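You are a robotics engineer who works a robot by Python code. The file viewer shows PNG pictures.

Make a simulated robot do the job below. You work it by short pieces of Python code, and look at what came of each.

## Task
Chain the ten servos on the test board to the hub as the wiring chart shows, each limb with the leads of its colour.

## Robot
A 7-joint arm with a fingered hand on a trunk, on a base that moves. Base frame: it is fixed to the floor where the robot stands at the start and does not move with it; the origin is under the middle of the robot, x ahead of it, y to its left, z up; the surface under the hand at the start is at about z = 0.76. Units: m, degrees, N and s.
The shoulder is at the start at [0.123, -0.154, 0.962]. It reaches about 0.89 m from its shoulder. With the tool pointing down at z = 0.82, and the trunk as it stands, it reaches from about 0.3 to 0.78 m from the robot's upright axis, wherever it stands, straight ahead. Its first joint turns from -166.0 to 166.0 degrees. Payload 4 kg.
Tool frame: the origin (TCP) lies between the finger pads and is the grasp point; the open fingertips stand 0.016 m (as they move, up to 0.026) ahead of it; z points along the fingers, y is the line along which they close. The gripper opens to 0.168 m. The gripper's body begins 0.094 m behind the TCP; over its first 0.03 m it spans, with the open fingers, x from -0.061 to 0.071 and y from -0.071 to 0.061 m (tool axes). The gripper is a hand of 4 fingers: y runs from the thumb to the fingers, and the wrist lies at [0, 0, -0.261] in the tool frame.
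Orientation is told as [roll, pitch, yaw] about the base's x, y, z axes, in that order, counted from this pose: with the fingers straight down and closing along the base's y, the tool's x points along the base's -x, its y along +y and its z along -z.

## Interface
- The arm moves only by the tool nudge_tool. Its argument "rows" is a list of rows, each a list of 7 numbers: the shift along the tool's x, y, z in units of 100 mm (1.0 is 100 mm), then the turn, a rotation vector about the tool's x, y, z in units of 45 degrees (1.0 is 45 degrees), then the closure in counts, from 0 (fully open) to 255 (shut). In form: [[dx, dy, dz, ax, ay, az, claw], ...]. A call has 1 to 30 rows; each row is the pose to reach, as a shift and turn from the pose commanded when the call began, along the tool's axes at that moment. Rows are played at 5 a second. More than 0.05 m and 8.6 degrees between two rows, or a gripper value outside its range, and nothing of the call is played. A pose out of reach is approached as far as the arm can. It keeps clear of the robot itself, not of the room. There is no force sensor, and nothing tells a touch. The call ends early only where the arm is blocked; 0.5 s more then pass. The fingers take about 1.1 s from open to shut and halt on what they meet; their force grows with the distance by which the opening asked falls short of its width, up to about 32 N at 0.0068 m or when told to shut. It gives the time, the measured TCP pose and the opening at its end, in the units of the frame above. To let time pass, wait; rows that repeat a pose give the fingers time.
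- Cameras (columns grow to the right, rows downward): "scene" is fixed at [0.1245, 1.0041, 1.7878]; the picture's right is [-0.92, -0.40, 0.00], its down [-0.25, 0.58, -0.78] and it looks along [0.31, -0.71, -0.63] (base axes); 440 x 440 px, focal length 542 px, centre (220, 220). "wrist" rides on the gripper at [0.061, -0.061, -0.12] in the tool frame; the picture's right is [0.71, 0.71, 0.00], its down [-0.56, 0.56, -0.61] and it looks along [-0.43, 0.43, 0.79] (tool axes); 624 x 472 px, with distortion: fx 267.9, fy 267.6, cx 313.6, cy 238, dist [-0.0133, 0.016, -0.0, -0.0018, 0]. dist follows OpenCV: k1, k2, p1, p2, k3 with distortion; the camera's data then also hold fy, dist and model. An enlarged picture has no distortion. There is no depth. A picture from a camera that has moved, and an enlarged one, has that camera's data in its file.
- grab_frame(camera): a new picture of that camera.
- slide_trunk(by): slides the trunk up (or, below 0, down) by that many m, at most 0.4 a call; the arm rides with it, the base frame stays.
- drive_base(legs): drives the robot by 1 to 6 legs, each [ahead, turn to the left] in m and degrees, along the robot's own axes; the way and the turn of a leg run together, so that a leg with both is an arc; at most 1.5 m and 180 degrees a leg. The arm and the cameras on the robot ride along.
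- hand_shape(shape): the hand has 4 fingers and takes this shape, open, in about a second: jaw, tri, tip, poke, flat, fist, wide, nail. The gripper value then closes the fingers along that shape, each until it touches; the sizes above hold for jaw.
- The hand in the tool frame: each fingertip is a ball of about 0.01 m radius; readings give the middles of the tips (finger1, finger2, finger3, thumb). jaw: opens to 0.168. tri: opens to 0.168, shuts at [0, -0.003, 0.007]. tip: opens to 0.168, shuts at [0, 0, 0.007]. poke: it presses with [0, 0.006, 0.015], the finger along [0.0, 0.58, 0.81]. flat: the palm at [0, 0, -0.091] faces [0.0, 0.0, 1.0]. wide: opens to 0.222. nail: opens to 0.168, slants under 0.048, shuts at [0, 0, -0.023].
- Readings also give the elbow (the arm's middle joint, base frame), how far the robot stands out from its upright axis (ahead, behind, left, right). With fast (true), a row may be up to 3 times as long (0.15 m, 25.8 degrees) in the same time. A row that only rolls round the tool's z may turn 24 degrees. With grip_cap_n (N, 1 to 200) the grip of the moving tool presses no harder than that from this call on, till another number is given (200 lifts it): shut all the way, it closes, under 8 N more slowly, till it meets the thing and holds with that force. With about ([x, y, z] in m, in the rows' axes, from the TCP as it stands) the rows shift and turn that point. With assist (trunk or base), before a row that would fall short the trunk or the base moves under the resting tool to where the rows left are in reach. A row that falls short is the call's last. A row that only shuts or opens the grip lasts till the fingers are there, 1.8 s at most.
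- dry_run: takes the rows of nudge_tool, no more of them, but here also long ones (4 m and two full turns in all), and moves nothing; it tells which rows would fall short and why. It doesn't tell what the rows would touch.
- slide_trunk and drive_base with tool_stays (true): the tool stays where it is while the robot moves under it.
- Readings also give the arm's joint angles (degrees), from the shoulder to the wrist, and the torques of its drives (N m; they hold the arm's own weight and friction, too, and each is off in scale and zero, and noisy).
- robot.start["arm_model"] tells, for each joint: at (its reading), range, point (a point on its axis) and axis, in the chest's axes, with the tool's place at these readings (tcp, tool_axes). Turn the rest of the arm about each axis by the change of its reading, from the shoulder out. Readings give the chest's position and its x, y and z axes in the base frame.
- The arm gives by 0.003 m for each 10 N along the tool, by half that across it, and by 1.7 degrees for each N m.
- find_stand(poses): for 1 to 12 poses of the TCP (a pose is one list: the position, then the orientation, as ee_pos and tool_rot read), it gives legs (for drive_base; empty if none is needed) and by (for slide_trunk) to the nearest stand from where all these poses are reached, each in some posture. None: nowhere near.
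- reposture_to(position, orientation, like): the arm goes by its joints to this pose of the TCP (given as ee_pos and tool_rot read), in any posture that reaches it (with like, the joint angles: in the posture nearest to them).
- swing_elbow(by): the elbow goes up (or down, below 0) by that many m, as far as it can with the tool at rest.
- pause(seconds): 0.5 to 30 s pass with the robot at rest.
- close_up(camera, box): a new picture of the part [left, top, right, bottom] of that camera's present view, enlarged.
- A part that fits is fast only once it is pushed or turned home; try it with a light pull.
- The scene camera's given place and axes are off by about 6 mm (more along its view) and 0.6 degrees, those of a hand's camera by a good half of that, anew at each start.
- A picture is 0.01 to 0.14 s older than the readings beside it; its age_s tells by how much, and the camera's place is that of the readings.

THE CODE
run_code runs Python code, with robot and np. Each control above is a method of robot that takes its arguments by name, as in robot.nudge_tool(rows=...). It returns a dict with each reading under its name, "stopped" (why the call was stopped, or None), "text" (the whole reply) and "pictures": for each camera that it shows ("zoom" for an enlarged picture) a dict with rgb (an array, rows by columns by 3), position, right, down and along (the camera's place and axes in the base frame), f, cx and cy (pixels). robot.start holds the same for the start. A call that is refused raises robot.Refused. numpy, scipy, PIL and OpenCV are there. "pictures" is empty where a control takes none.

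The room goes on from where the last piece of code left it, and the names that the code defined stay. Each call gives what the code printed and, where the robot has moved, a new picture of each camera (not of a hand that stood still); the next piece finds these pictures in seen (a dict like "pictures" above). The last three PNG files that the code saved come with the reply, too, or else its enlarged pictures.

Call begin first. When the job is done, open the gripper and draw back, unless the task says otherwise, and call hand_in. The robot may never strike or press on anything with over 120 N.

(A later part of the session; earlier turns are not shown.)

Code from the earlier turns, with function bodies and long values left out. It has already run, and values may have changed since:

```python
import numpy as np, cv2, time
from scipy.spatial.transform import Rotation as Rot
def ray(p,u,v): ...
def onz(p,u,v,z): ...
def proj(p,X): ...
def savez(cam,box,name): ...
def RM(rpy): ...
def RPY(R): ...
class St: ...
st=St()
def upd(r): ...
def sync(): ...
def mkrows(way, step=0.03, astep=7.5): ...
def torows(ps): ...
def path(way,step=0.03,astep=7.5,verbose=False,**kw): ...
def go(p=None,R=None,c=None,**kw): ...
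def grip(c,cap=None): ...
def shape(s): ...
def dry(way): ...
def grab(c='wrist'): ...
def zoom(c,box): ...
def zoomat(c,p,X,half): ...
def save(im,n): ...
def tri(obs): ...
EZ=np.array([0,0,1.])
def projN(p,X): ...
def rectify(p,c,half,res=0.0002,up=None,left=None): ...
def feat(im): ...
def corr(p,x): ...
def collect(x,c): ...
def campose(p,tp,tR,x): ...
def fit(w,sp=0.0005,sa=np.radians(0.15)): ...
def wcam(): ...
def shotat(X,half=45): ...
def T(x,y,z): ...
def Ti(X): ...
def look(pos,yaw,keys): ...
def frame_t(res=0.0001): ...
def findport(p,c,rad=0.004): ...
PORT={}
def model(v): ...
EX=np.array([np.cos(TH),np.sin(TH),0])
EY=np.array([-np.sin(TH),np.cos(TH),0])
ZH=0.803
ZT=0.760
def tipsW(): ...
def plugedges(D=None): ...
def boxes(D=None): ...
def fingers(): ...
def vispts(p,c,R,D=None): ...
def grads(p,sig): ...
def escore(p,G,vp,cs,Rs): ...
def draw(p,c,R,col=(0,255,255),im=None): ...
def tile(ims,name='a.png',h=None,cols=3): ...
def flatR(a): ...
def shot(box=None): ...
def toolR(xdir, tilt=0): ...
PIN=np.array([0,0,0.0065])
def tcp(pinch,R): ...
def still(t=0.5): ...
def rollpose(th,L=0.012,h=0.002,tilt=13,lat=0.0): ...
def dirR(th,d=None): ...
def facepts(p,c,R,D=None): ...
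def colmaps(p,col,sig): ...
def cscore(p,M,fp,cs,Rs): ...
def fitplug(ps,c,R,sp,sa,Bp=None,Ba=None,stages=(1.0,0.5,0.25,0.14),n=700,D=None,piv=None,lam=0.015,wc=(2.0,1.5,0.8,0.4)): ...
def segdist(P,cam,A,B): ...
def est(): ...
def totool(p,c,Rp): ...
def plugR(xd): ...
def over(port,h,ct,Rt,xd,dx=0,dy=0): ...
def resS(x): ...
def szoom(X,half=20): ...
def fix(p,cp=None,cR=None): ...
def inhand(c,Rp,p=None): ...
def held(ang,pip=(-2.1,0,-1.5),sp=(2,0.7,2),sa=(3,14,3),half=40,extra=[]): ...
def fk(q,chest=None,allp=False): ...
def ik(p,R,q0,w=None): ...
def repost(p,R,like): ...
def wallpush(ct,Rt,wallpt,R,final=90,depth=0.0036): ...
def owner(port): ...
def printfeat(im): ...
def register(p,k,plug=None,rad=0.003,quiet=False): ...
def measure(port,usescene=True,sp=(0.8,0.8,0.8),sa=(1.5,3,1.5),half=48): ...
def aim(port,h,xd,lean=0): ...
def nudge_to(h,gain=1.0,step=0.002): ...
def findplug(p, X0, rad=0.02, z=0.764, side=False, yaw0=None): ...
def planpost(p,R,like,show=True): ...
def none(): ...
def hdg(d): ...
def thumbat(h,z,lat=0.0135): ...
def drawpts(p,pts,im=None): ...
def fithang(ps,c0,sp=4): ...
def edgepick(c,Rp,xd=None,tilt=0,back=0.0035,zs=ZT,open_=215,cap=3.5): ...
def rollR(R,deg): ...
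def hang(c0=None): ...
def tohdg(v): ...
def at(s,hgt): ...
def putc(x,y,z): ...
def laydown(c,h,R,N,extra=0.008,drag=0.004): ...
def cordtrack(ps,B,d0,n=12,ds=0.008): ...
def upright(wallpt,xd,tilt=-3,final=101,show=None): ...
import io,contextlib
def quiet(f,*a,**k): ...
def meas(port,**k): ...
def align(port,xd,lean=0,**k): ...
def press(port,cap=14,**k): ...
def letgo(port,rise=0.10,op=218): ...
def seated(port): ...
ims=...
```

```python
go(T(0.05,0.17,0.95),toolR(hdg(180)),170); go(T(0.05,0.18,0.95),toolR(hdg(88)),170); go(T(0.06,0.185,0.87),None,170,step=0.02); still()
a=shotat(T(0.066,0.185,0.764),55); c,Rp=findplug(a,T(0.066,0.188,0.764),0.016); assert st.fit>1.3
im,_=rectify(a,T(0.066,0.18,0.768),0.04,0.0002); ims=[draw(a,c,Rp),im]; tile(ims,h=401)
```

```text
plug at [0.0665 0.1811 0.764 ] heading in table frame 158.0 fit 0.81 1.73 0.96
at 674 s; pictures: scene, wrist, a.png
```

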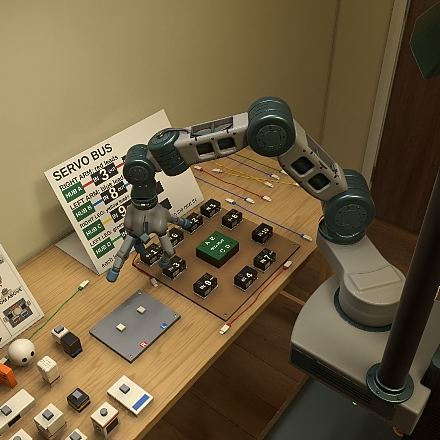

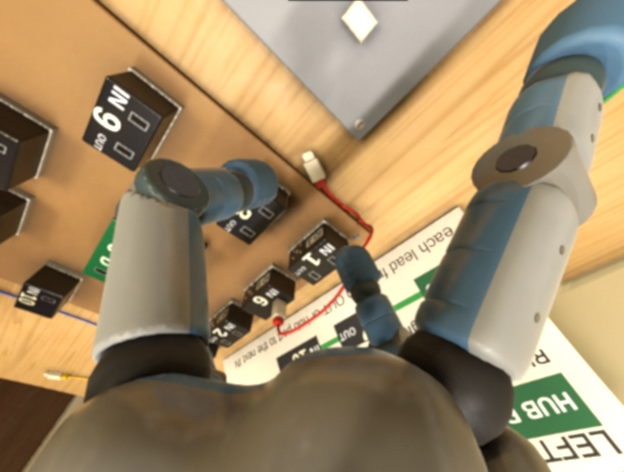

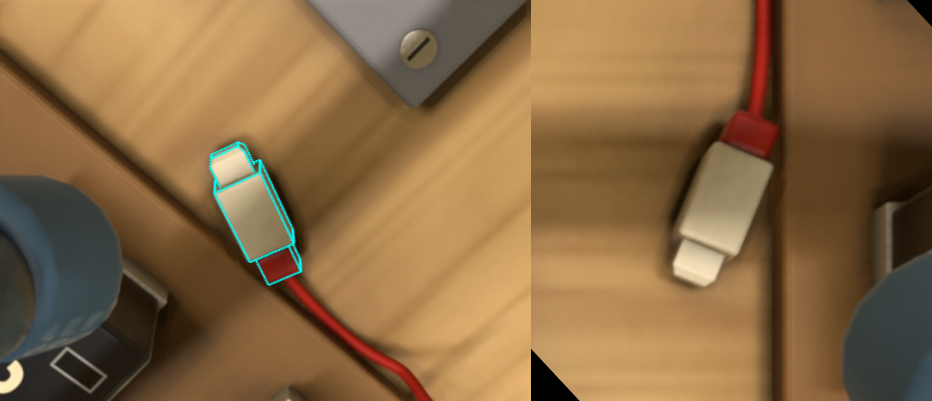

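```python
B=c-0.018*Rp[:,0]; zt_=ZT+0.0175
def f2at(X,h,z): R=toolR(hdg(h)); P_=X-0.0142*R[:,1]; return (np.r_[P_[:2],z],R,238)
way=[f2at(T(0.039,0.1812,0),112,0.87),f2at(T(0.039,0.1812,0),112,0.80)+(0.02,),f2at(T(0.039,0.1812,0),112,zt_)+(0.006,),f2at(T(0.0497,0.1815,0),112,zt_)+(0.004,)]
way+=[f2at(B+0.033*hdg(pa),112-(165-pa)*12/52,zt_) for pa in np.linspace(162,114,10)]
path(way); print((st.p-st.cp)*1000)
go(st.cp-0.004*EX+[0,0,0.025],step=0.008); go(T(0.083,0.19,0.81),toolR(hdg(92)),205); still()
a=shotat(T(0.083,0.19,0.764),50); c,Rp=findplug(a,T(0.08,0.19,0.764),0.014); tile([draw(a,c,Rp),szoom(T(0.1,0.17,0.79),36)],h=350)
```

```text
[-0.0053 -0.2451  1.8   ]
plug at [0.0752 0.1787 0.764 ] heading in table frame 167.8 fit 0.18 1.23 0.61
at 682 s; pictures: scene, wrist, a.png
```

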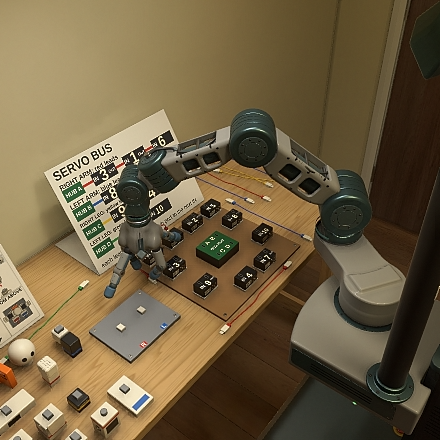

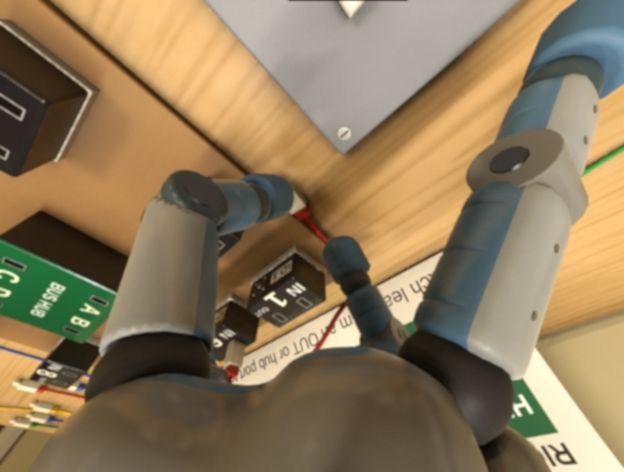

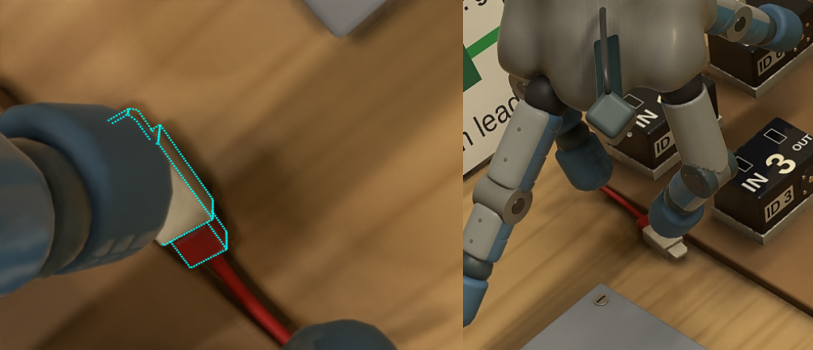

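```python
go(st.cp+[0,0,0.15],step=0.015); shape('jaw')
go(T(0.06,0.19,0.96),toolR(hdg(135)),0); still(); a=shotat(T(0.13,0.15,0.80),70)
go(T(0.02,0.06,0.96),toolR(hdg(160)),0); still(); a2=shotat(T(0.13,0.15,0.80),70); z=szoom(T(0.13,0.15,0.80),40)
c,Rp=findplug(a,T(0.078,0.18,0.764),0.02); assert st.fit>1.3
pts,s_=cordtrack([a,a2,z],c-0.018*Rp[:,0],-Rp[:,0],n=16); print(s_); print(np.array([Ti(x) for x in pts[4:]])); assert s_>1.5
tile([drawpts(a,pts,draw(a,c,Rp)),drawpts(z,pts)],h=330)
```

```text
plug at [0.0755 0.1777 0.764 ] heading in table frame 170.1 fit 0.64 1.92 0.72
2.6379172434602913
[[0.1245 0.1725 0.768 ]
 [0.1309 0.1749 0.772 ]
 [0.1357 0.1778 0.7778]
 [0.1381 0.1795 0.7852]
 [0.1395 0.1819 0.7927]
 [0.1396 0.1852 0.8   ]
 [0.1391 0.1843 0.8079]
 [0.138  0.1792 0.814 ]
 [0.1359 0.1735 0.8193]
 [0.1346 0.168  0.8249]
 [0.1341 0.1624 0.8306]
 [0.1352 0.1558 0.835 ]
 [0.1362 0.1493 0.8395]]
at 689 s; pictures: scene, wrist, a.png
```

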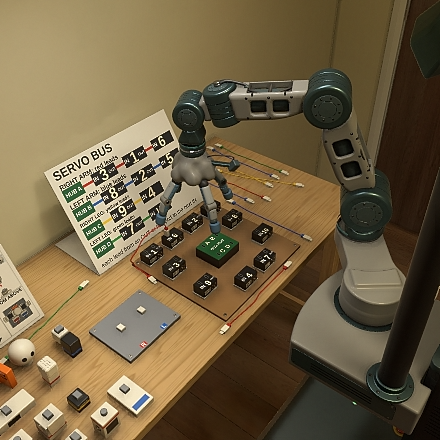

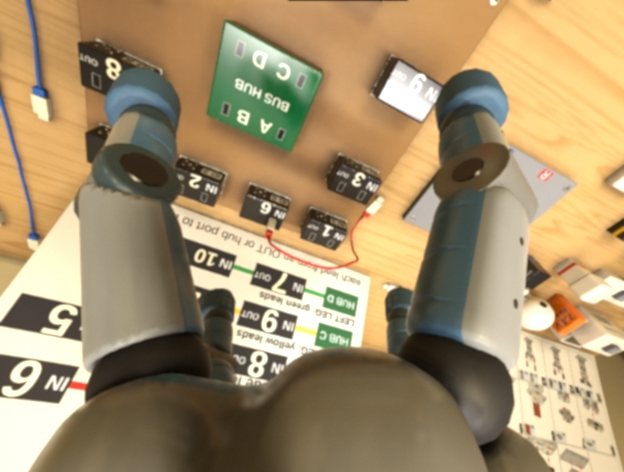

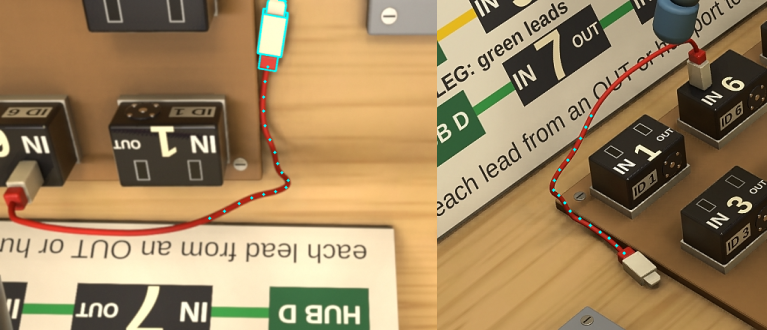

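```python
def jawcord(P0,Pup,h,op=190):
    R=toolR(hdg(h)); m=(P0+Pup)/2; m[2]=0
    path([(tcp(m+[0,0,0.94],R),R,op),(tcp(m+[0,0,P0[2]+0.05],R),R,op,0.02),(tcp(m+[0,0,P0[2]+0.014],R),R,op+5,0.008),(tcp(P0+[0,0,0.01],R),R,218),(None,None,218),(tcp(P0,R),R,218,0.005)]); still()
    im=shotat(P0,50); grip(255,cap=3); still(0.7); return im
P0=pts[9]; ims=[jawcord(P0,pts[11],135)]
B1=PORT['6i']+[0,0,0.028]
way=[(st.cp+[0,0,0.09]-0.006*EY,None,255,0.012)]
for t in np.linspace(0,1,7)[1:]:
    R=toolR(hdg(135+90*t)); X=B1+(0.124+0.008*t)*hdg(87+91*t); X[2]=0.895; way.append((tcp(X,R),R,255,0.015))
path(way); still(1.5)
a=shot([200,40,440,222]); z=szoom(st.p-[0,0,0.05]-0.03*EY,40); print(Ti(st.p)); tile(ims+[a,z],h=350)
```

```text
[-0.0007  0.061   0.8997]
at 704 s; pictures: scene, wrist, a.png
```

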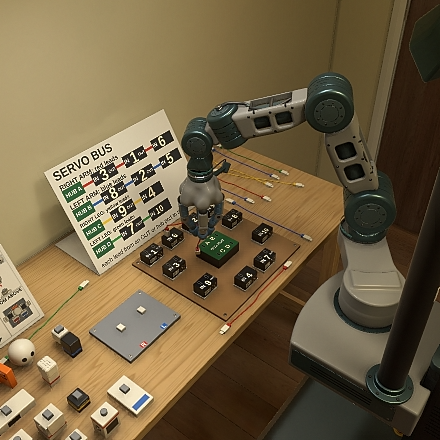

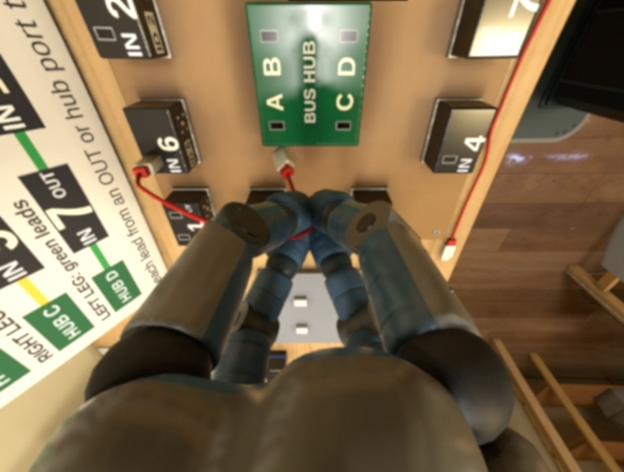

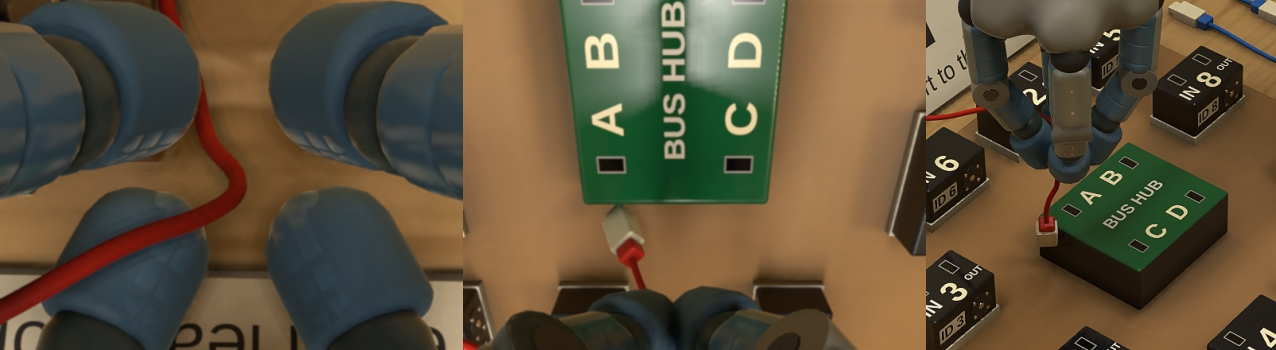

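```python
def fitfree(ps,B,k=3):
    Ms=[colmaps(p,st.col,0.0006*p['f']/np.linalg.norm(p['position']-B)) for p in ps]
    Rs=Rot.random(1500,random_state=1).as_matrix(); Rs=Rs[Rs[:,2,0]<0.35]; cs=B+0.014*Rs[:,:,0]
    g=np.array([[a_,w_,t_] for a_ in(-8,-4,0,4,8) for w_ in(-5,0,5) for t_ in(-3,3)]+[[14,w_,0] for w_ in(-3,0,3)]*2)/1000
    s=sum(cscore(p,M,(g,np.ones(len(g)),np.zeros(len(g),bool)),cs,Rs)[0] for p,M in zip(ps,Ms)); best=None
    a0=np.mean(Rs[np.argsort(-s)[:12],:,0],0); a0/=np.linalg.norm(a0); w0=np.cross(EZ+[1e-3,0,0],a0); w0/=np.linalg.norm(w0); R0=np.stack([a0,w0,np.cross(a0,w0)],1)
    for r_ in (0,45,90,135):
        R1=R0@Rot.from_rotvec([np.radians(r_),0,0]).as_matrix()
        c,Rp,s_,x=fitplug(ps,B+0.014*a0,R1,[2]*3,[20,8,8],n=400,piv=np.array([-0.014,0,0]))
        if best is None or s_+st.cc>best[0]: best=(s_+st.cc,c,Rp)
    s_,c,Rp=best
    if Rp[2,2]<0: Rp=Rp@np.diag([1,-1,-1])
    print('plug',np.round(Ti(c),4),'down',round(np.degrees(np.arcsin(-Rp[2,0]))),'axis hdg',round(tohdg(Rp[:,0])),'width hdg',round(tohdg(Rp[:,1])),'width elev',round(np.degrees(np.arcsin(Rp[2,1]))),'fit',round(s_,2)); return c,Rp
k=471/350; B,e=tri([(a,(630-463)*k,253*k),(z,(1046-926)*440/350,224*440/350)]); print(Ti(B),e)
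c,Rp=fitfree([a,z],B); tile([draw(a,c,Rp),draw(z,c,Rp)],h=350)
```

```text
[0.0191 0.0593 0.8179] [array([-0.6,  0.4]), array([0.5, 0.3])]
plug [0.0228 0.0552 0.8049] down 66 axis hdg -44 width hdg 46 width elev 0 fit 2.09
at 704 s; pictures: a.png
```

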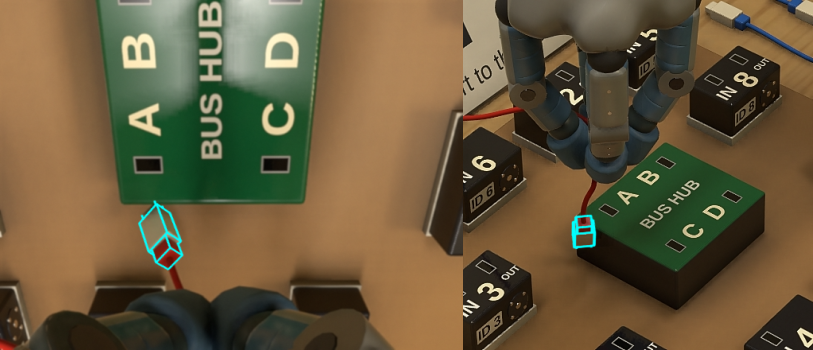

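```python
R=st.cR.copy()
def chk(X): d=np.linalg.norm(np.array(X)-B1); print('   reach',round(d,3)); assert d<0.149; return X
path([(tcp(chk(T(0.0,0.075,0.89)),R),R,255,0.005),(tcp(chk(T(-0.006,0.078,0.874)),R),R,255,0.005),(tcp(chk(T(-0.011,0.084,0.858)),R),R,255,0.004),(tcp(chk(T(-0.012,0.086,0.845)),R),R,255,0.004)]); still()
ims=[shot([200,40,440,222]),szoom(T(0.02,0.08,0.79),36)]
grip(205); still(1); ims+=[shot([200,40,440,222]),szoom(T(0.02,0.08,0.79),36)]; tile(ims,cols=4,h=330)
```

```text
reach 0.146
   reach 0.146
   reach 0.148
   reach 0.148
at 711 s; pictures: scene, wrist, a.png
```

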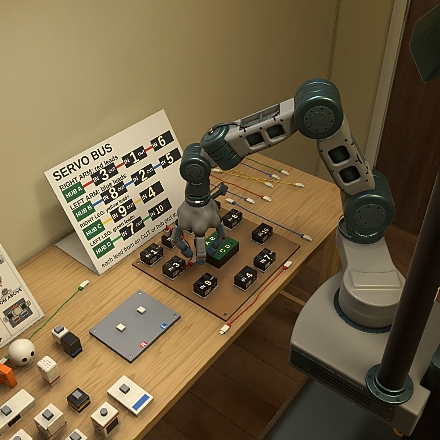

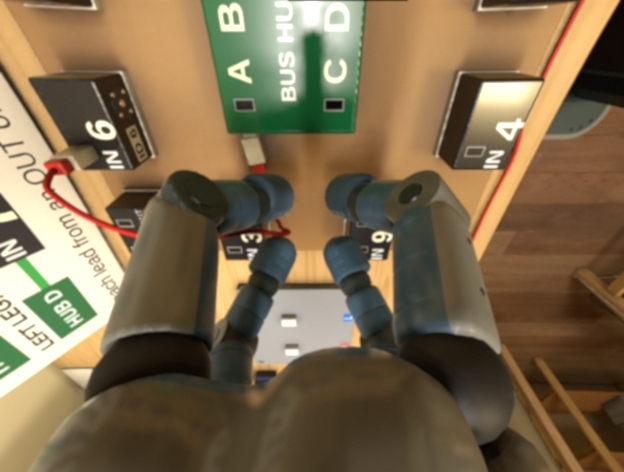

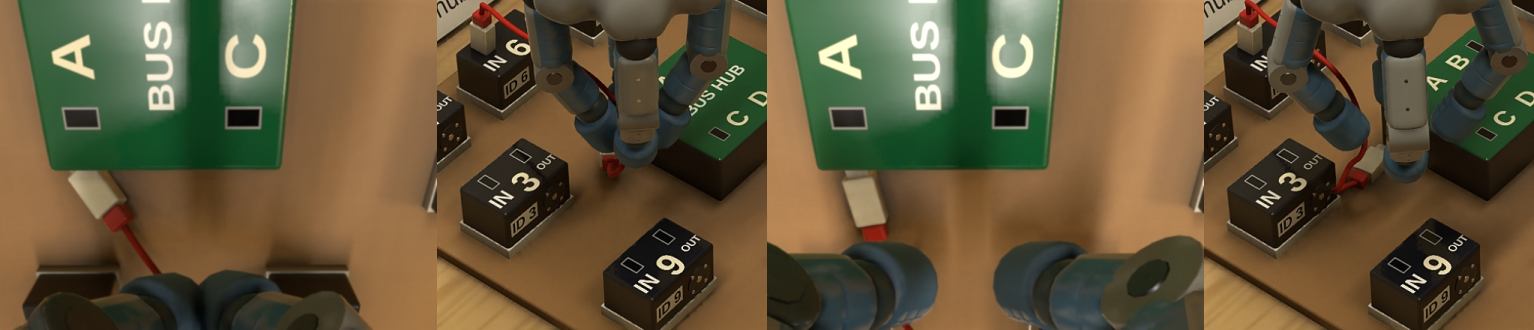

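```python
grip(185); go(st.cp+[0,0,0.13],step=0.012); shape('tip')
go(T(-0.02,0.07,0.96),toolR(hdg(135)),0); still(); a=shotat(T(0.06,0.08,0.80),75)
go(T(0.03,0.07,0.96),toolR(hdg(225)),0); still(); a2=shotat(T(0.06,0.08,0.80),75); z=szoom(T(0.06,0.08,0.80),40)
c,Rp=findplug(a2,T(0.027,0.063,0.772),0.014,z=0.772); ims=[draw(a2,c,Rp)]
pts,s_=cordtrack([a,a2,z],c-0.018*Rp[:,0],-Rp[:,0],n=28); print(s_); print(np.array([Ti(x) for x in pts[::2]]))
tile([drawpts(a,pts),drawpts(a2,pts,ims[0]),drawpts(z,pts)],h=400)
```

```text
plug at [0.0288 0.0656 0.772 ] heading in table frame -75.0 fit 0.75 1.87 0.82
3.116230252650612
[[0.0241 0.083  0.7717]
 [0.0251 0.0977 0.7772]
 [0.0237 0.112  0.7842]
 [0.0186 0.1192 0.7966]
 [0.0152 0.1209 0.8122]
 [0.0114 0.1192 0.8272]
 [0.0196 0.1122 0.8388]
 [0.031  0.105  0.8473]
 [0.0445 0.1009 0.8548]
 [0.0592 0.0968 0.8593]
 [0.0741 0.0911 0.8599]
 [0.0885 0.0844 0.8582]
 [0.1024 0.0773 0.8549]
 [0.1153 0.0692 0.85  ]
 [0.1269 0.0603 0.8439]]
at 722 s; pictures: scene, wrist, a.png
```

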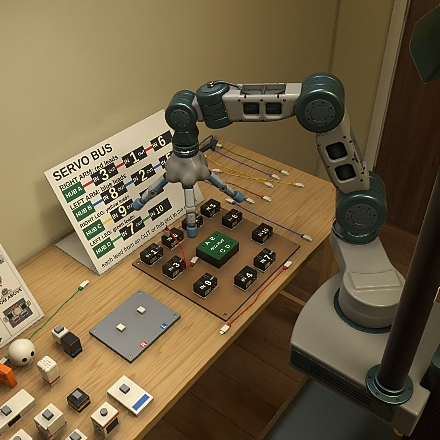

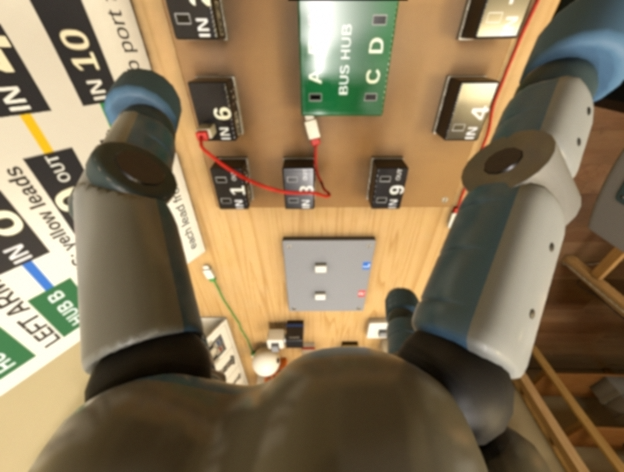

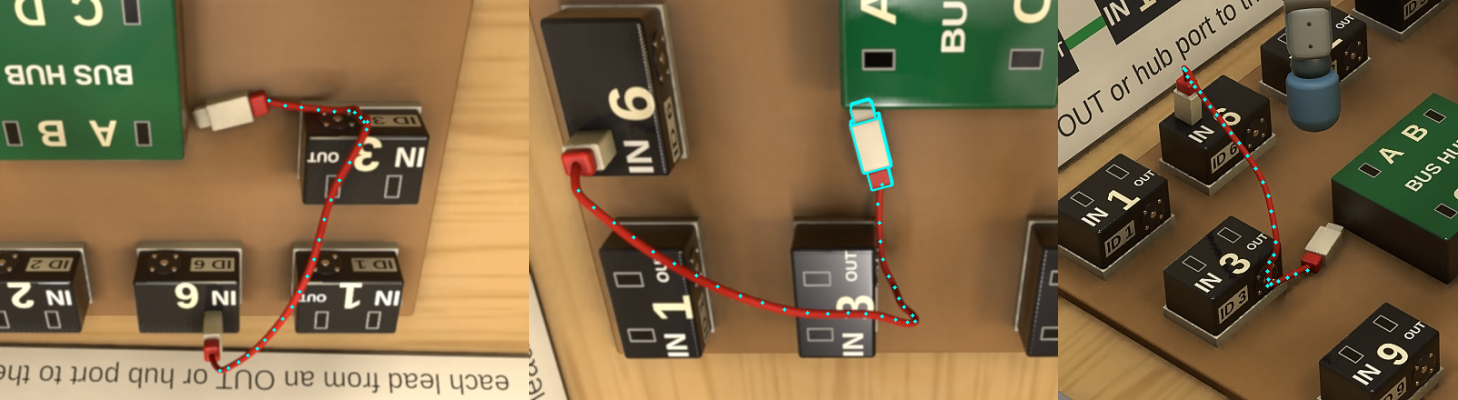

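```python
ZB=0.768; R=toolR(hdg(-80),-5); g=c-0.004*Rp[:,0]
print(dry([(tcp(np.r_[g[:2],0.93],R),R),(tcp(np.r_[g[:2],0.779],R),R)])[:300])
path([(tcp(np.r_[g[:2],0.95],R),R,215),(tcp(np.r_[g[:2],0.86],R),R,215,0.02),(tcp(np.r_[g[:2],0.795],R),R,215,0.01)],verbose=True); still()
a=shotat(c,45); c,Rp=findplug(a,c,0.008,z=ZB+0.004); ims=[draw(a,c,Rp),szoom(T(0.04,0.08,0.80),40)]; tile(ims,h=350); print(np.round([Ti(x) for x in tipsW()],3))
```

```text
every row is in reach
fingertips at the last pose, as now bent (base frame): [[0.593, -0.05, 0.809], [0.512, 0.08, 0.779], [0.617, 0.196, 0.788], [0.698, 0.062, 0.779]]
at [0.6037 0.0709 0.8023] [-0.1  4.9 84.6] err [-0.9479 -0.8513  0.8247] 0.14 w 0.0269 q [48.3, -80.6, 32.3, 100.0, 6.9, 49.3, -162.5]
plug at [0.0269 0.0644 0.772 ] heading in table frame -73.5 fit 0.72 1.75 0.85
[[ 0.049 -0.052  0.825]
 [ 0.003  0.064  0.798]
 [ 0.005  0.192  0.806]
 [ 0.049  0.072  0.795]]
at 726 s; pictures: scene, wrist, a.png
```

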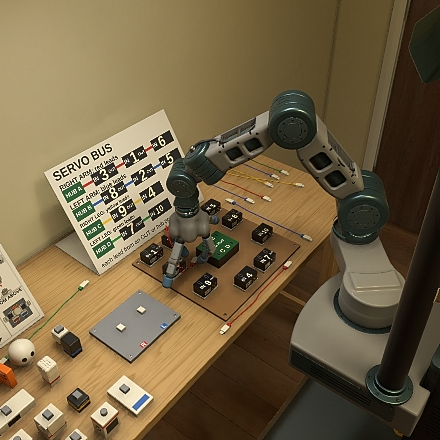

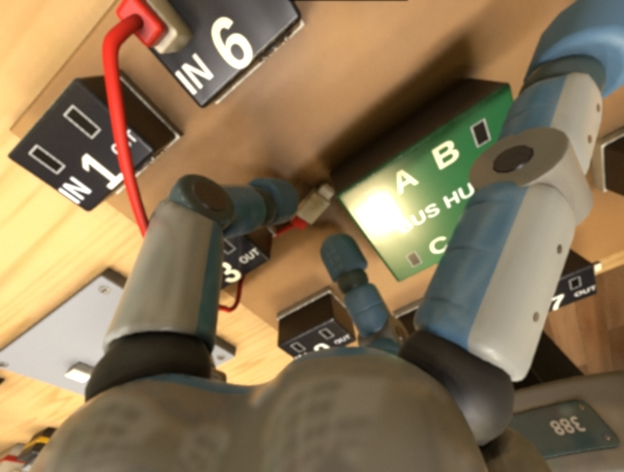

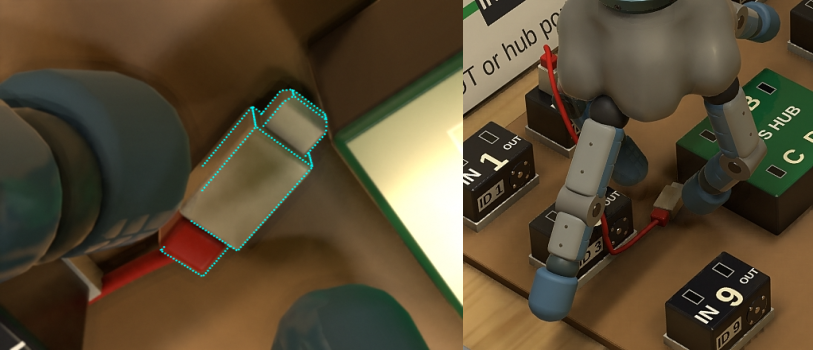

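```python
assert st.fit>1.3
R=edgepick(c,Rp,hdg(-76),-4,back=0.004,zs=ZB,open_=218); assert st.w>0.004
go(st.cp+[0,0,0.008],step=0.004); still(); p,c,Rp,d=held(0,pip=(-4,0,6),sa=(4,8,4),sp=(2,0.7,1.5)); ims=[draw(p,c,Rp)]; assert st.cc>0.5
K=T(-0.039,0.045,ZH); R2=toolR(hdg(135),4)
way=[(tcp(T(0.02,0.07,0.845),R),R,255,0.015)]
for t in (0.33,0.66,1):
    Rr=toolR(hdg(284-149*t)); way.append((tcp(T(0.02-0.059*t,0.07-0.025*t,0.85),Rr),Rr,255))
way.append((tcp(K+[0,0,0.017],R2),R2,255,0.01)); path(way,astep=8.4,verbose=True); still()
z=szoom(K,18); p,c,Rp,d=held(d['ang'],pip=d['pip']*[1,0,1],sa=(4,6,4),sp=(1.5,0.7,1.5),extra=[z]); ims+=[draw(p,c,Rp),draw(z,c,Rp)]; print(Ti(c)-Ti(K)); tile(ims,h=350)
```

```text
edge grip w 0.0076 err [0.4 0.8 3.1]
fit 1.73 0.66 {'pip': array([-3.4,  0.5,  7.5]), 'ang': 1.4, 'skew': array([5.4, 5.1]), 'down': -2.6} w 0.007
at [0.5344 0.0662 0.8271] [  0.1  -4.  -60.1] err [0.8875 0.4675 0.6158] 0.33 w 0.0069 q [56.9, -91.2, 19.5, 115.4, 5.4, 44.1, -14.4]
fit 1.93 0.72 {'pip': array([-3.3,  1. ,  9.1]), 'ang': 6.2, 'skew': array([ 4.1, -0.8]), 'down': 10.1} w 0.0069
[0.0006 0.002  0.0074]
at 737 s; pictures: scene, wrist, a.png
```

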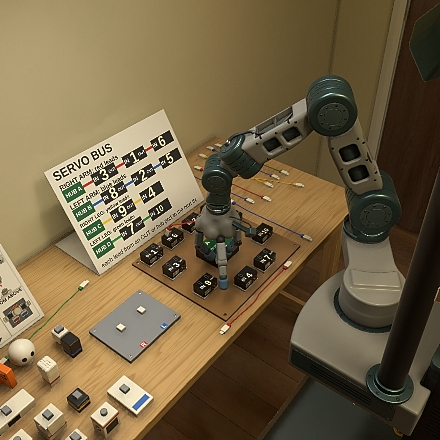

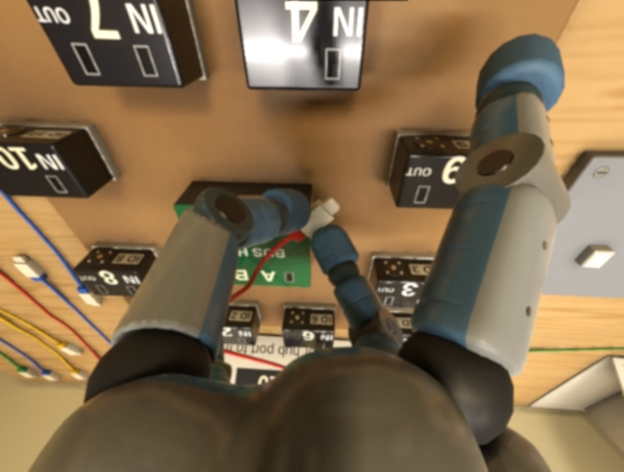

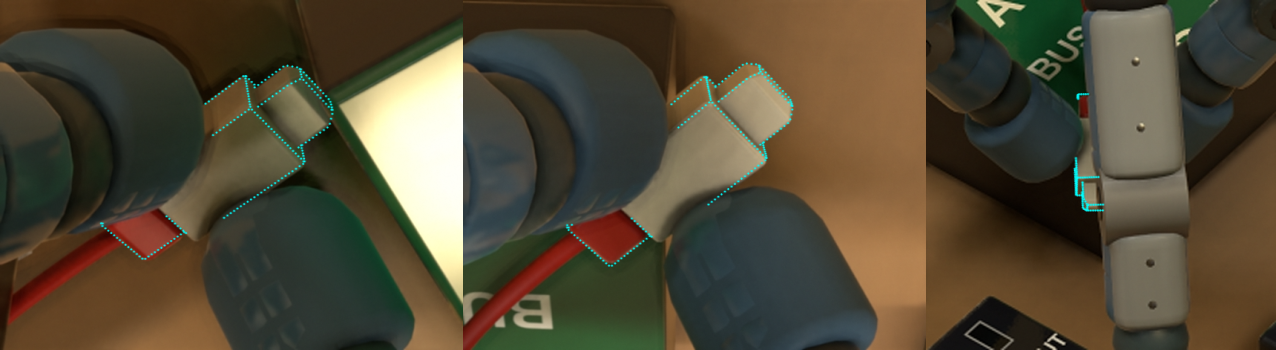

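```python
DGc=hdg(135); LDc=hdg(225)
pa=c+st.d['pip'][0]/1000*Rp[:,0]-0.004*Rp[:,2]   # bottom point under the pinch
dv=(K+0.001*DGc)-pa; print(dv*1000)
path([(st.cp+[dv[0],dv[1],0],None,255),(st.cp+dv,None,255,0.002)]); grip(255,cap=1.5); still()
for i in range(2):
    go(st.cp-[0,0,0.0035],step=0.0012); still(); print((st.p-st.cp)*1000,st.tips.ravel())
    p,c,Rp,d=held(d['ang']+3,pip=(d['pip'][0],0,d['pip'][2]-3),sa=(4,8,4),sp=(1.5,0.7,2)); ims=([] if i==0 else ims)+[draw(p,c,Rp)]; print(Ti(c)-Ti(K))
tile(ims,h=350)
```

```text
[-3.4527  2.5766 -4.0102]
[0.7402 0.6909 2.726 ] [ 0.1195  0.0001 -0.009   0.0008  0.0105  0.006  -0.1192  0.0002 -0.0081  0.0003 -0.0113  0.0073]
fit 1.65 0.68 {'pip': array([-2.2, -1.9,  9.5]), 'ang': 18.0, 'skew': array([  4.2, -11.4]), 'down': 21.8} w 0.0071
[-0.0021  0.0011  0.0023]
[-2.0598  0.8909  2.826 ] [ 0.1195  0.0001 -0.009   0.0008  0.0105  0.006  -0.1192  0.0002 -0.0081  0.     -0.012   0.0058]
fit 1.29 0.84 {'pip': array([-2.5, -0.3, 10.3]), 'ang': 26.6, 'skew': array([ 6.9, -2. ]), 'down': 30.2} w 0.0074
[-0.0038 -0.0008 -0.0015]
at 742 s; pictures: scene, wrist, a.png
```

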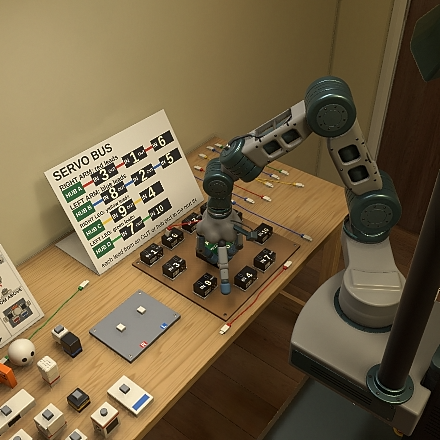

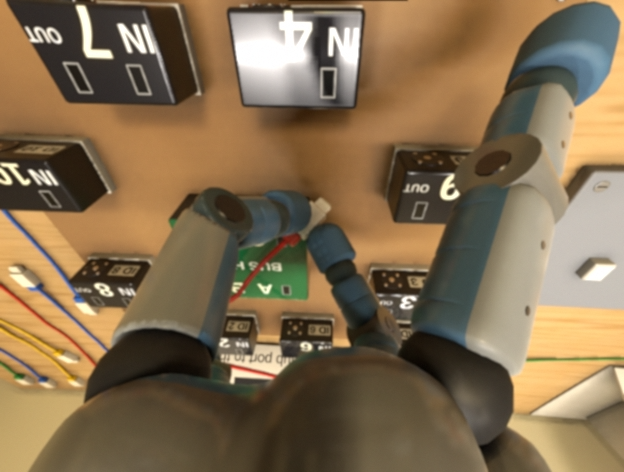

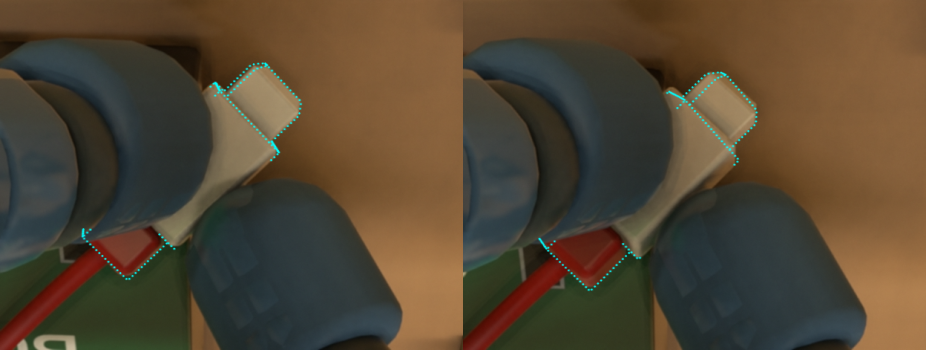

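```python
R=st.cR.copy(); print(Ti(st.cp+R@PIN)-Ti(K))
path([(tcp(K+0.001*DGc+[0,0,0.012],R),R,255,0.002),(tcp(K-0.003*DGc+[0,0,0.0145],R),R,255,0.002),(tcp(K-0.0065*DGc+[0,0,0.0135],R),R,255,0.002)]); still()
p,c,Rp,d=held(8,pip=(-2.5,0,9.5),sa=(6,10,4),sp=(1.5,0.7,1.5)); ims=[draw(p,c,Rp)]; print(Ti(c)-Ti(K),(c-K)@DGc,(c-K)@LDc); tile(ims,h=350)
```

```text
[-0.004   0.0016  0.006 ]
fit 1.67 0.84 {'pip': array([ 0.8, -2.7, 12.3]), 'ang': -0.8, 'skew': array([  5.4, -14.9]), 'down': 3.1} w 0.0071
[ 0.0056 -0.0053  0.0027] -0.007706211921020987 -0.0001765995028007831
at 745 s; pictures: scene, wrist, a.png
```

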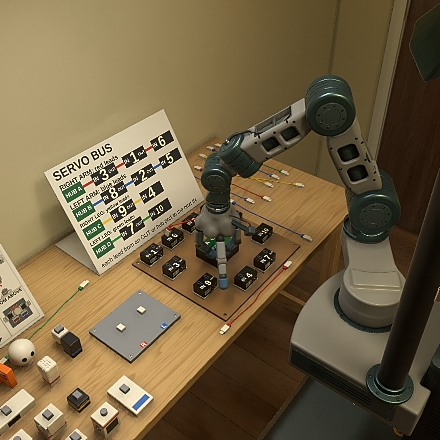

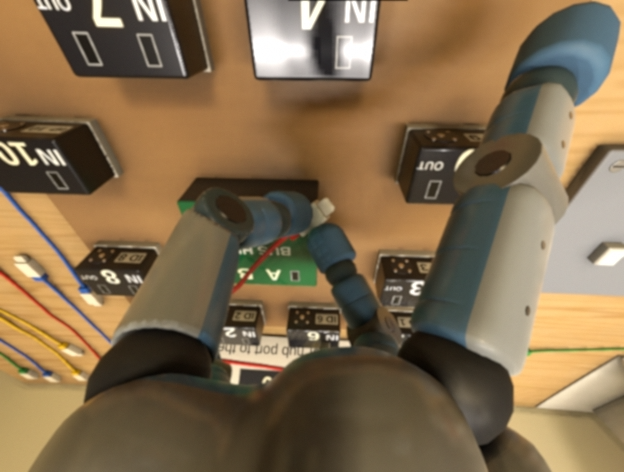

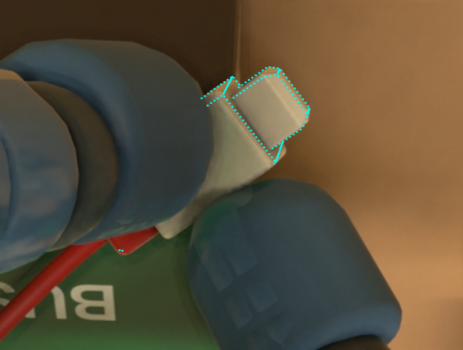

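```python
path([(tcp(K-0.02*DGc+[0,0,0.0145],R),R,255,0.004),(tcp(K-0.02*DGc+[0,0,0.012],R),R,255,0.002)]); grip(212,cap=3.5); still(1)
go(st.cp+[0,0,0.008],step=0.004); still()
a=shotat(K-0.02*DGc,55); c,Rp=findplug(a,K-0.018*DGc+[0,0,0.004],0.02,z=ZH+0.004); tile([draw(a,c,Rp),szoom(K-0.02*DGc,30)],h=350)
```

```text
plug at [-0.0407  0.0072  0.807 ] heading in table frame -93.8 fit -0.53 0.63 -0.45
at 750 s; pictures: scene, wrist, a.png
```

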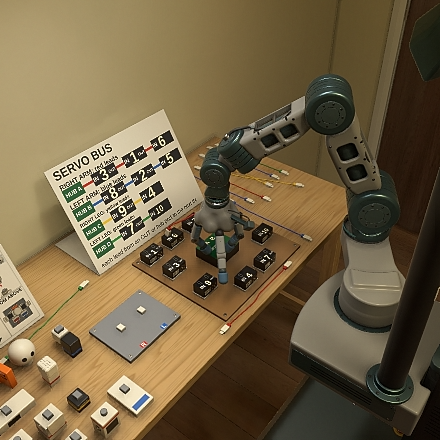

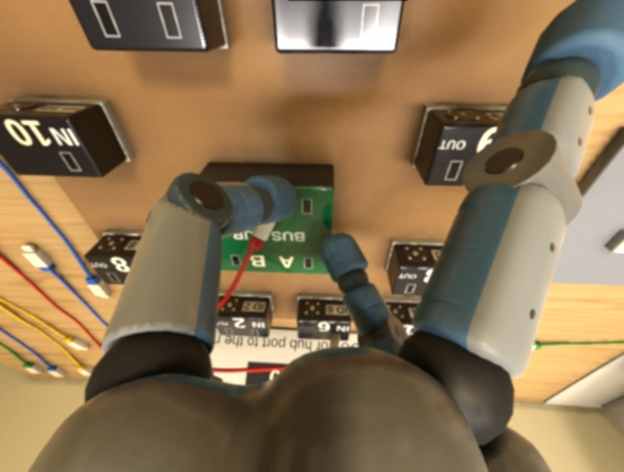

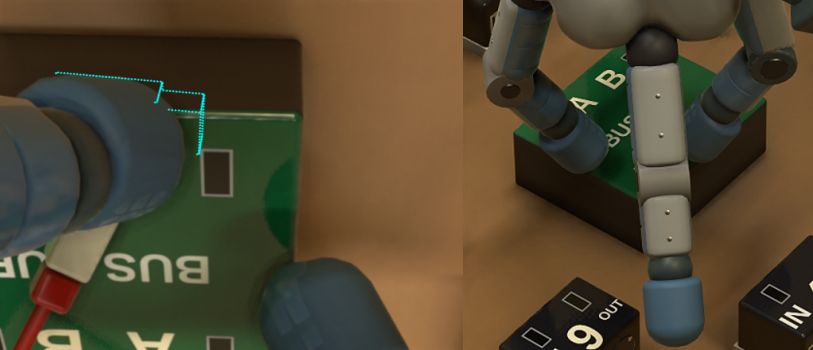

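```python
go(st.cp+[0,0,0.02],step=0.006); go(T(-0.012,0.003,0.85),None,200,step=0.008); still()
a=shotat(T(-0.01,0.0,0.807),50); c,Rp=findplug(a,T(-0.01,0.0,0.807),0.02,z=ZH+0.004); tile([draw(a,c,Rp),szoom(T(0.04,0.0,0.82),45)],h=350)
```

```text
plug at [-0.0395  0.0124  0.807 ] heading in table frame -2.6 fit -0.47 0.41 -0.32
at 754 s; pictures: scene, wrist, a.png
```

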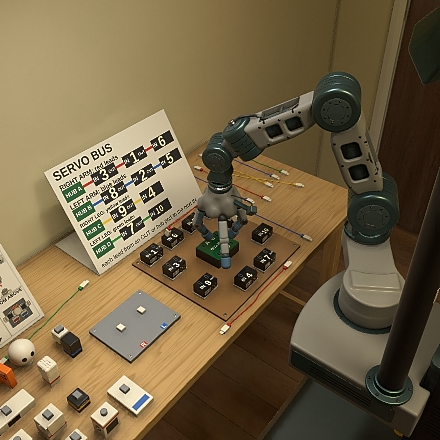

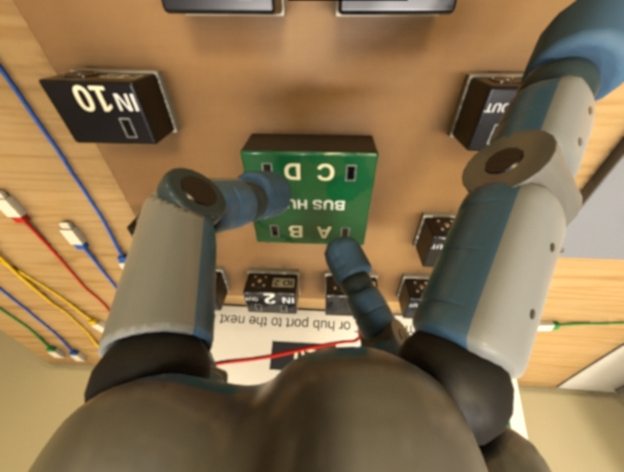

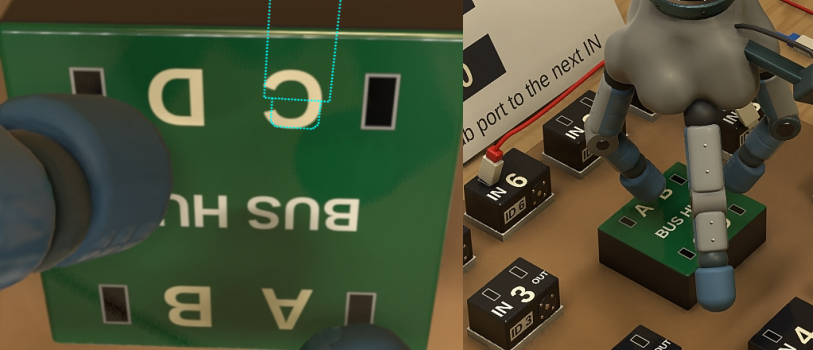

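```python
print(np.round([Ti(x) for x in tipsW()],3))
tile([szoom(T(0.07,-0.06,0.82),30),shot([100,180,420,422])],h=440)
```

```text
[[-0.099  0.092  0.857]
 [ 0.008  0.023  0.846]
 [ 0.077 -0.084  0.874]
 [-0.031 -0.017  0.846]]
at 754 s; pictures: a.png
```

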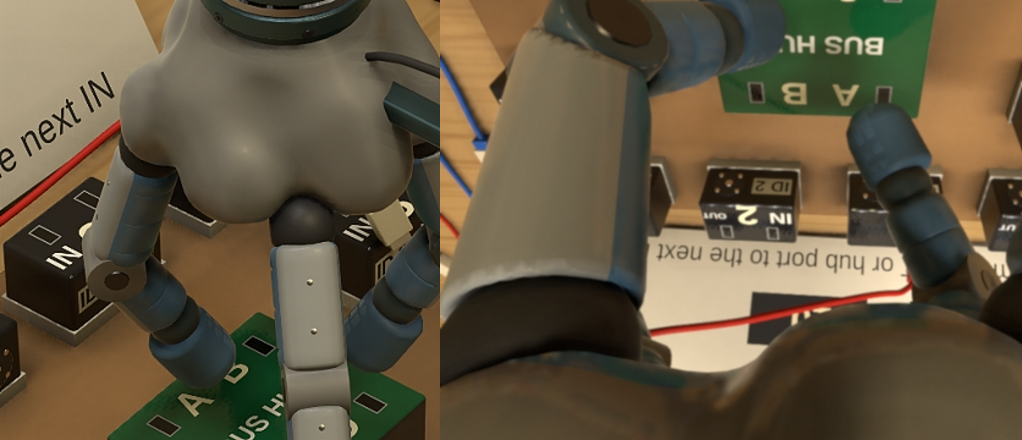

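```python
print(Ti(st.p), st.w, st.claw)
print(tipsW())
```

```text
[-0.011   0.0037  0.8525] 0.0344 200.0
[[ 0.4887  0.1268  0.8569]
 [ 0.573   0.0315  0.8459]
 [ 0.611  -0.0896  0.8742]
 [ 0.5255  0.0037  0.8457]]
at 754 s; pictures: none, as the robot has not moved
```

```python
a=robot.grab_frame(camera='scene')['pictures']['scene']
b=robot.grab_frame(camera='wrist')['pictures']['wrist']
z=szoom(T(0.07,-0.04,0.83),45)
tile([a['rgb'],b['rgb'],z['rgb'] if isinstance(z,dict) else z],h=600)
```

```text
at 754 s; pictures: a.png
```

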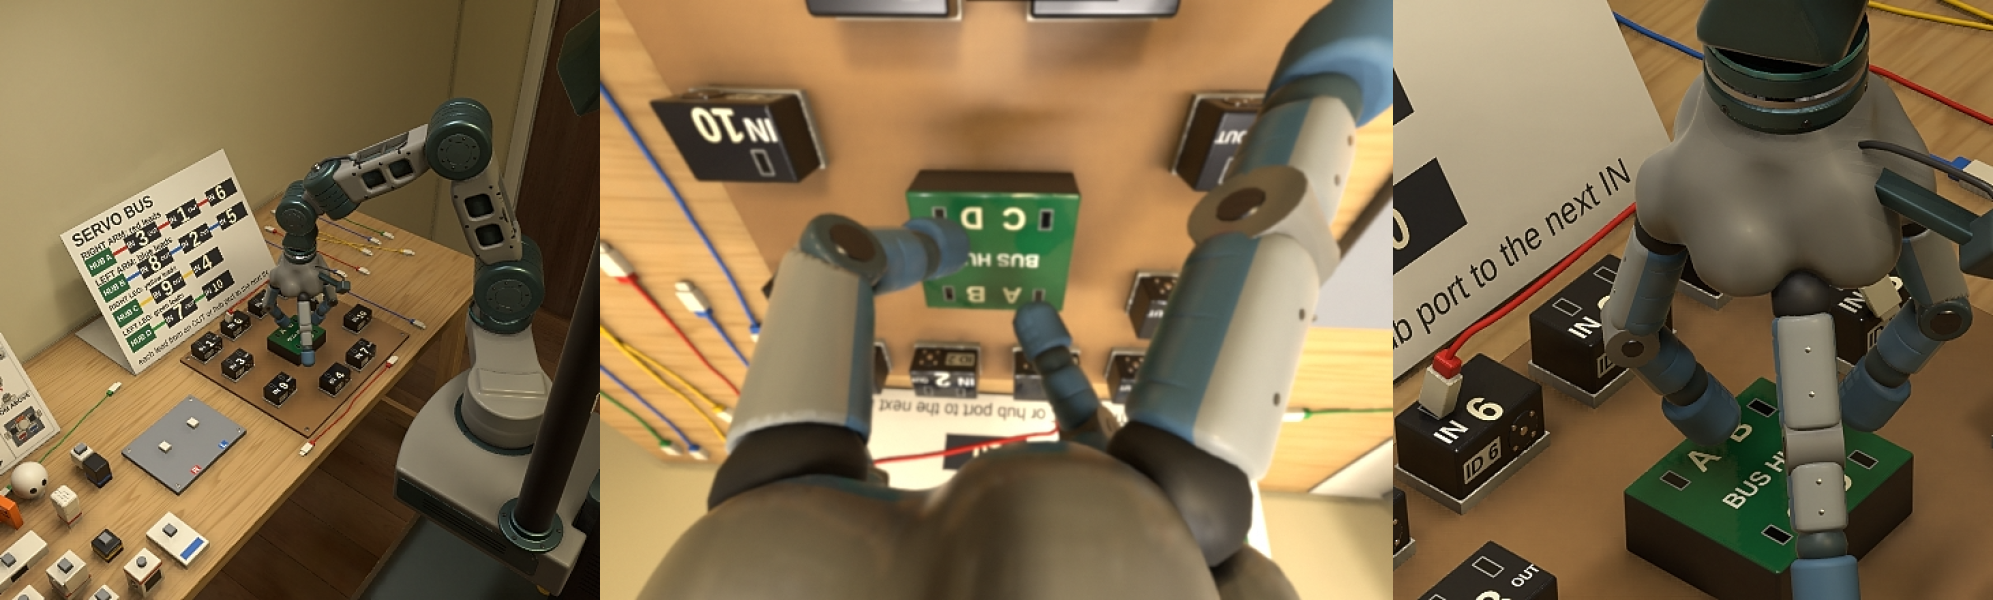

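```python
z=szoom(T(0.05,-0.09,0.85),25)
w=shot([60,300,400,472])
print([ (np.round(Ti(A),3),np.round(Ti(B),3),r) for A,B,r in fingers()])
tile([z,w],h=600)
```

```text
[(array([-0.099,  0.092,  0.857]), array([-0.088,  0.082,  0.919]), 0.0115), (array([-0.088,  0.082,  0.919]), array([-0.047,  0.04 ,  0.943]), 0.012), (array([0.008, 0.023, 0.846]), array([0.038, 0.058, 0.889]), 0.0115), (array([0.038, 0.058, 0.889]), array([0.016, 0.041, 0.946]), 0.012), (array([ 0.077, -0.084,  0.874]), array([ 0.06 , -0.067,  0.933]), 0.0115), (array([ 0.06 , -0.067,  0.933]), array([ 0.016, -0.023,  0.949]), 0.012), (array([-0.031, -0.017,  0.846]), array([-0.065, -0.047,  0.89 ]), 0.0115), (array([-0.065, -0.047,  0.89 ]), array([-0.047, -0.024,  0.946]), 0.012)]
at 754 s; pictures: a.png
```

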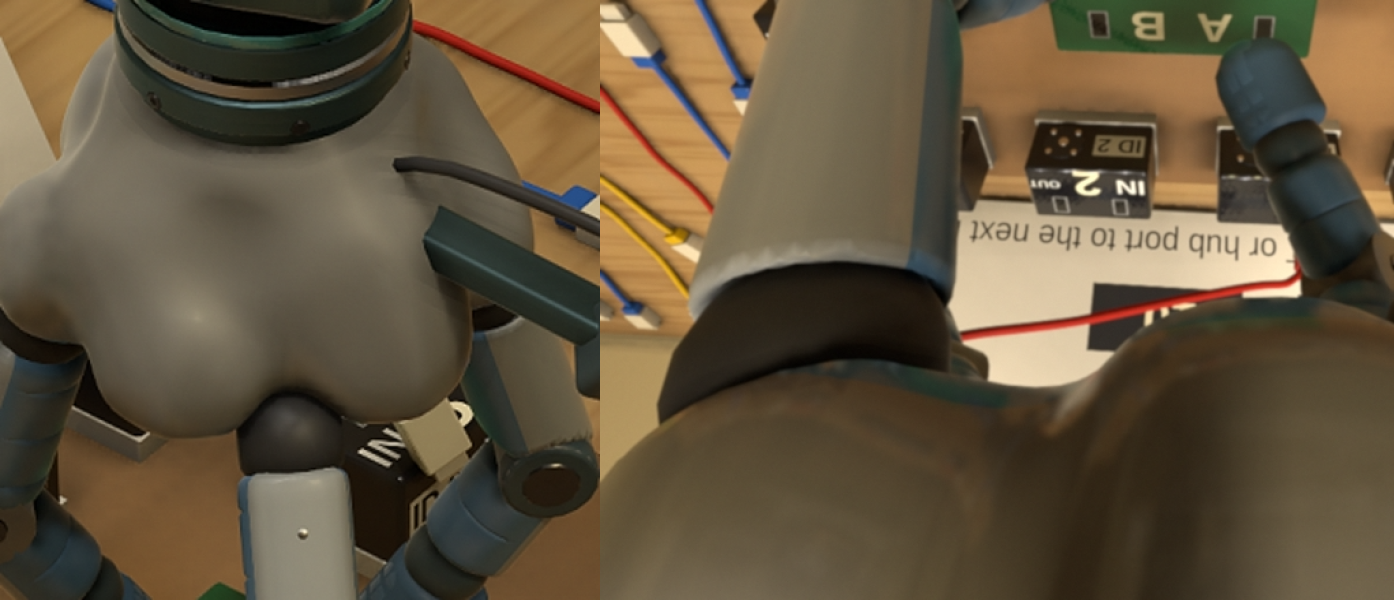

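```python
go(st.cp+[0,0,-0.025],step=0.008); still()
z1=szoom(T(0.07,-0.04,0.83),40); w1=shot()
go(None,toolR(hdg(160),4),astep=3); still()
z2=szoom(T(0.07,-0.04,0.83),40); w2=shot()
tile([z1,w1,z2,w2],h=500,cols=2)
```

```text
at 759 s; pictures: scene, wrist, a.png
```

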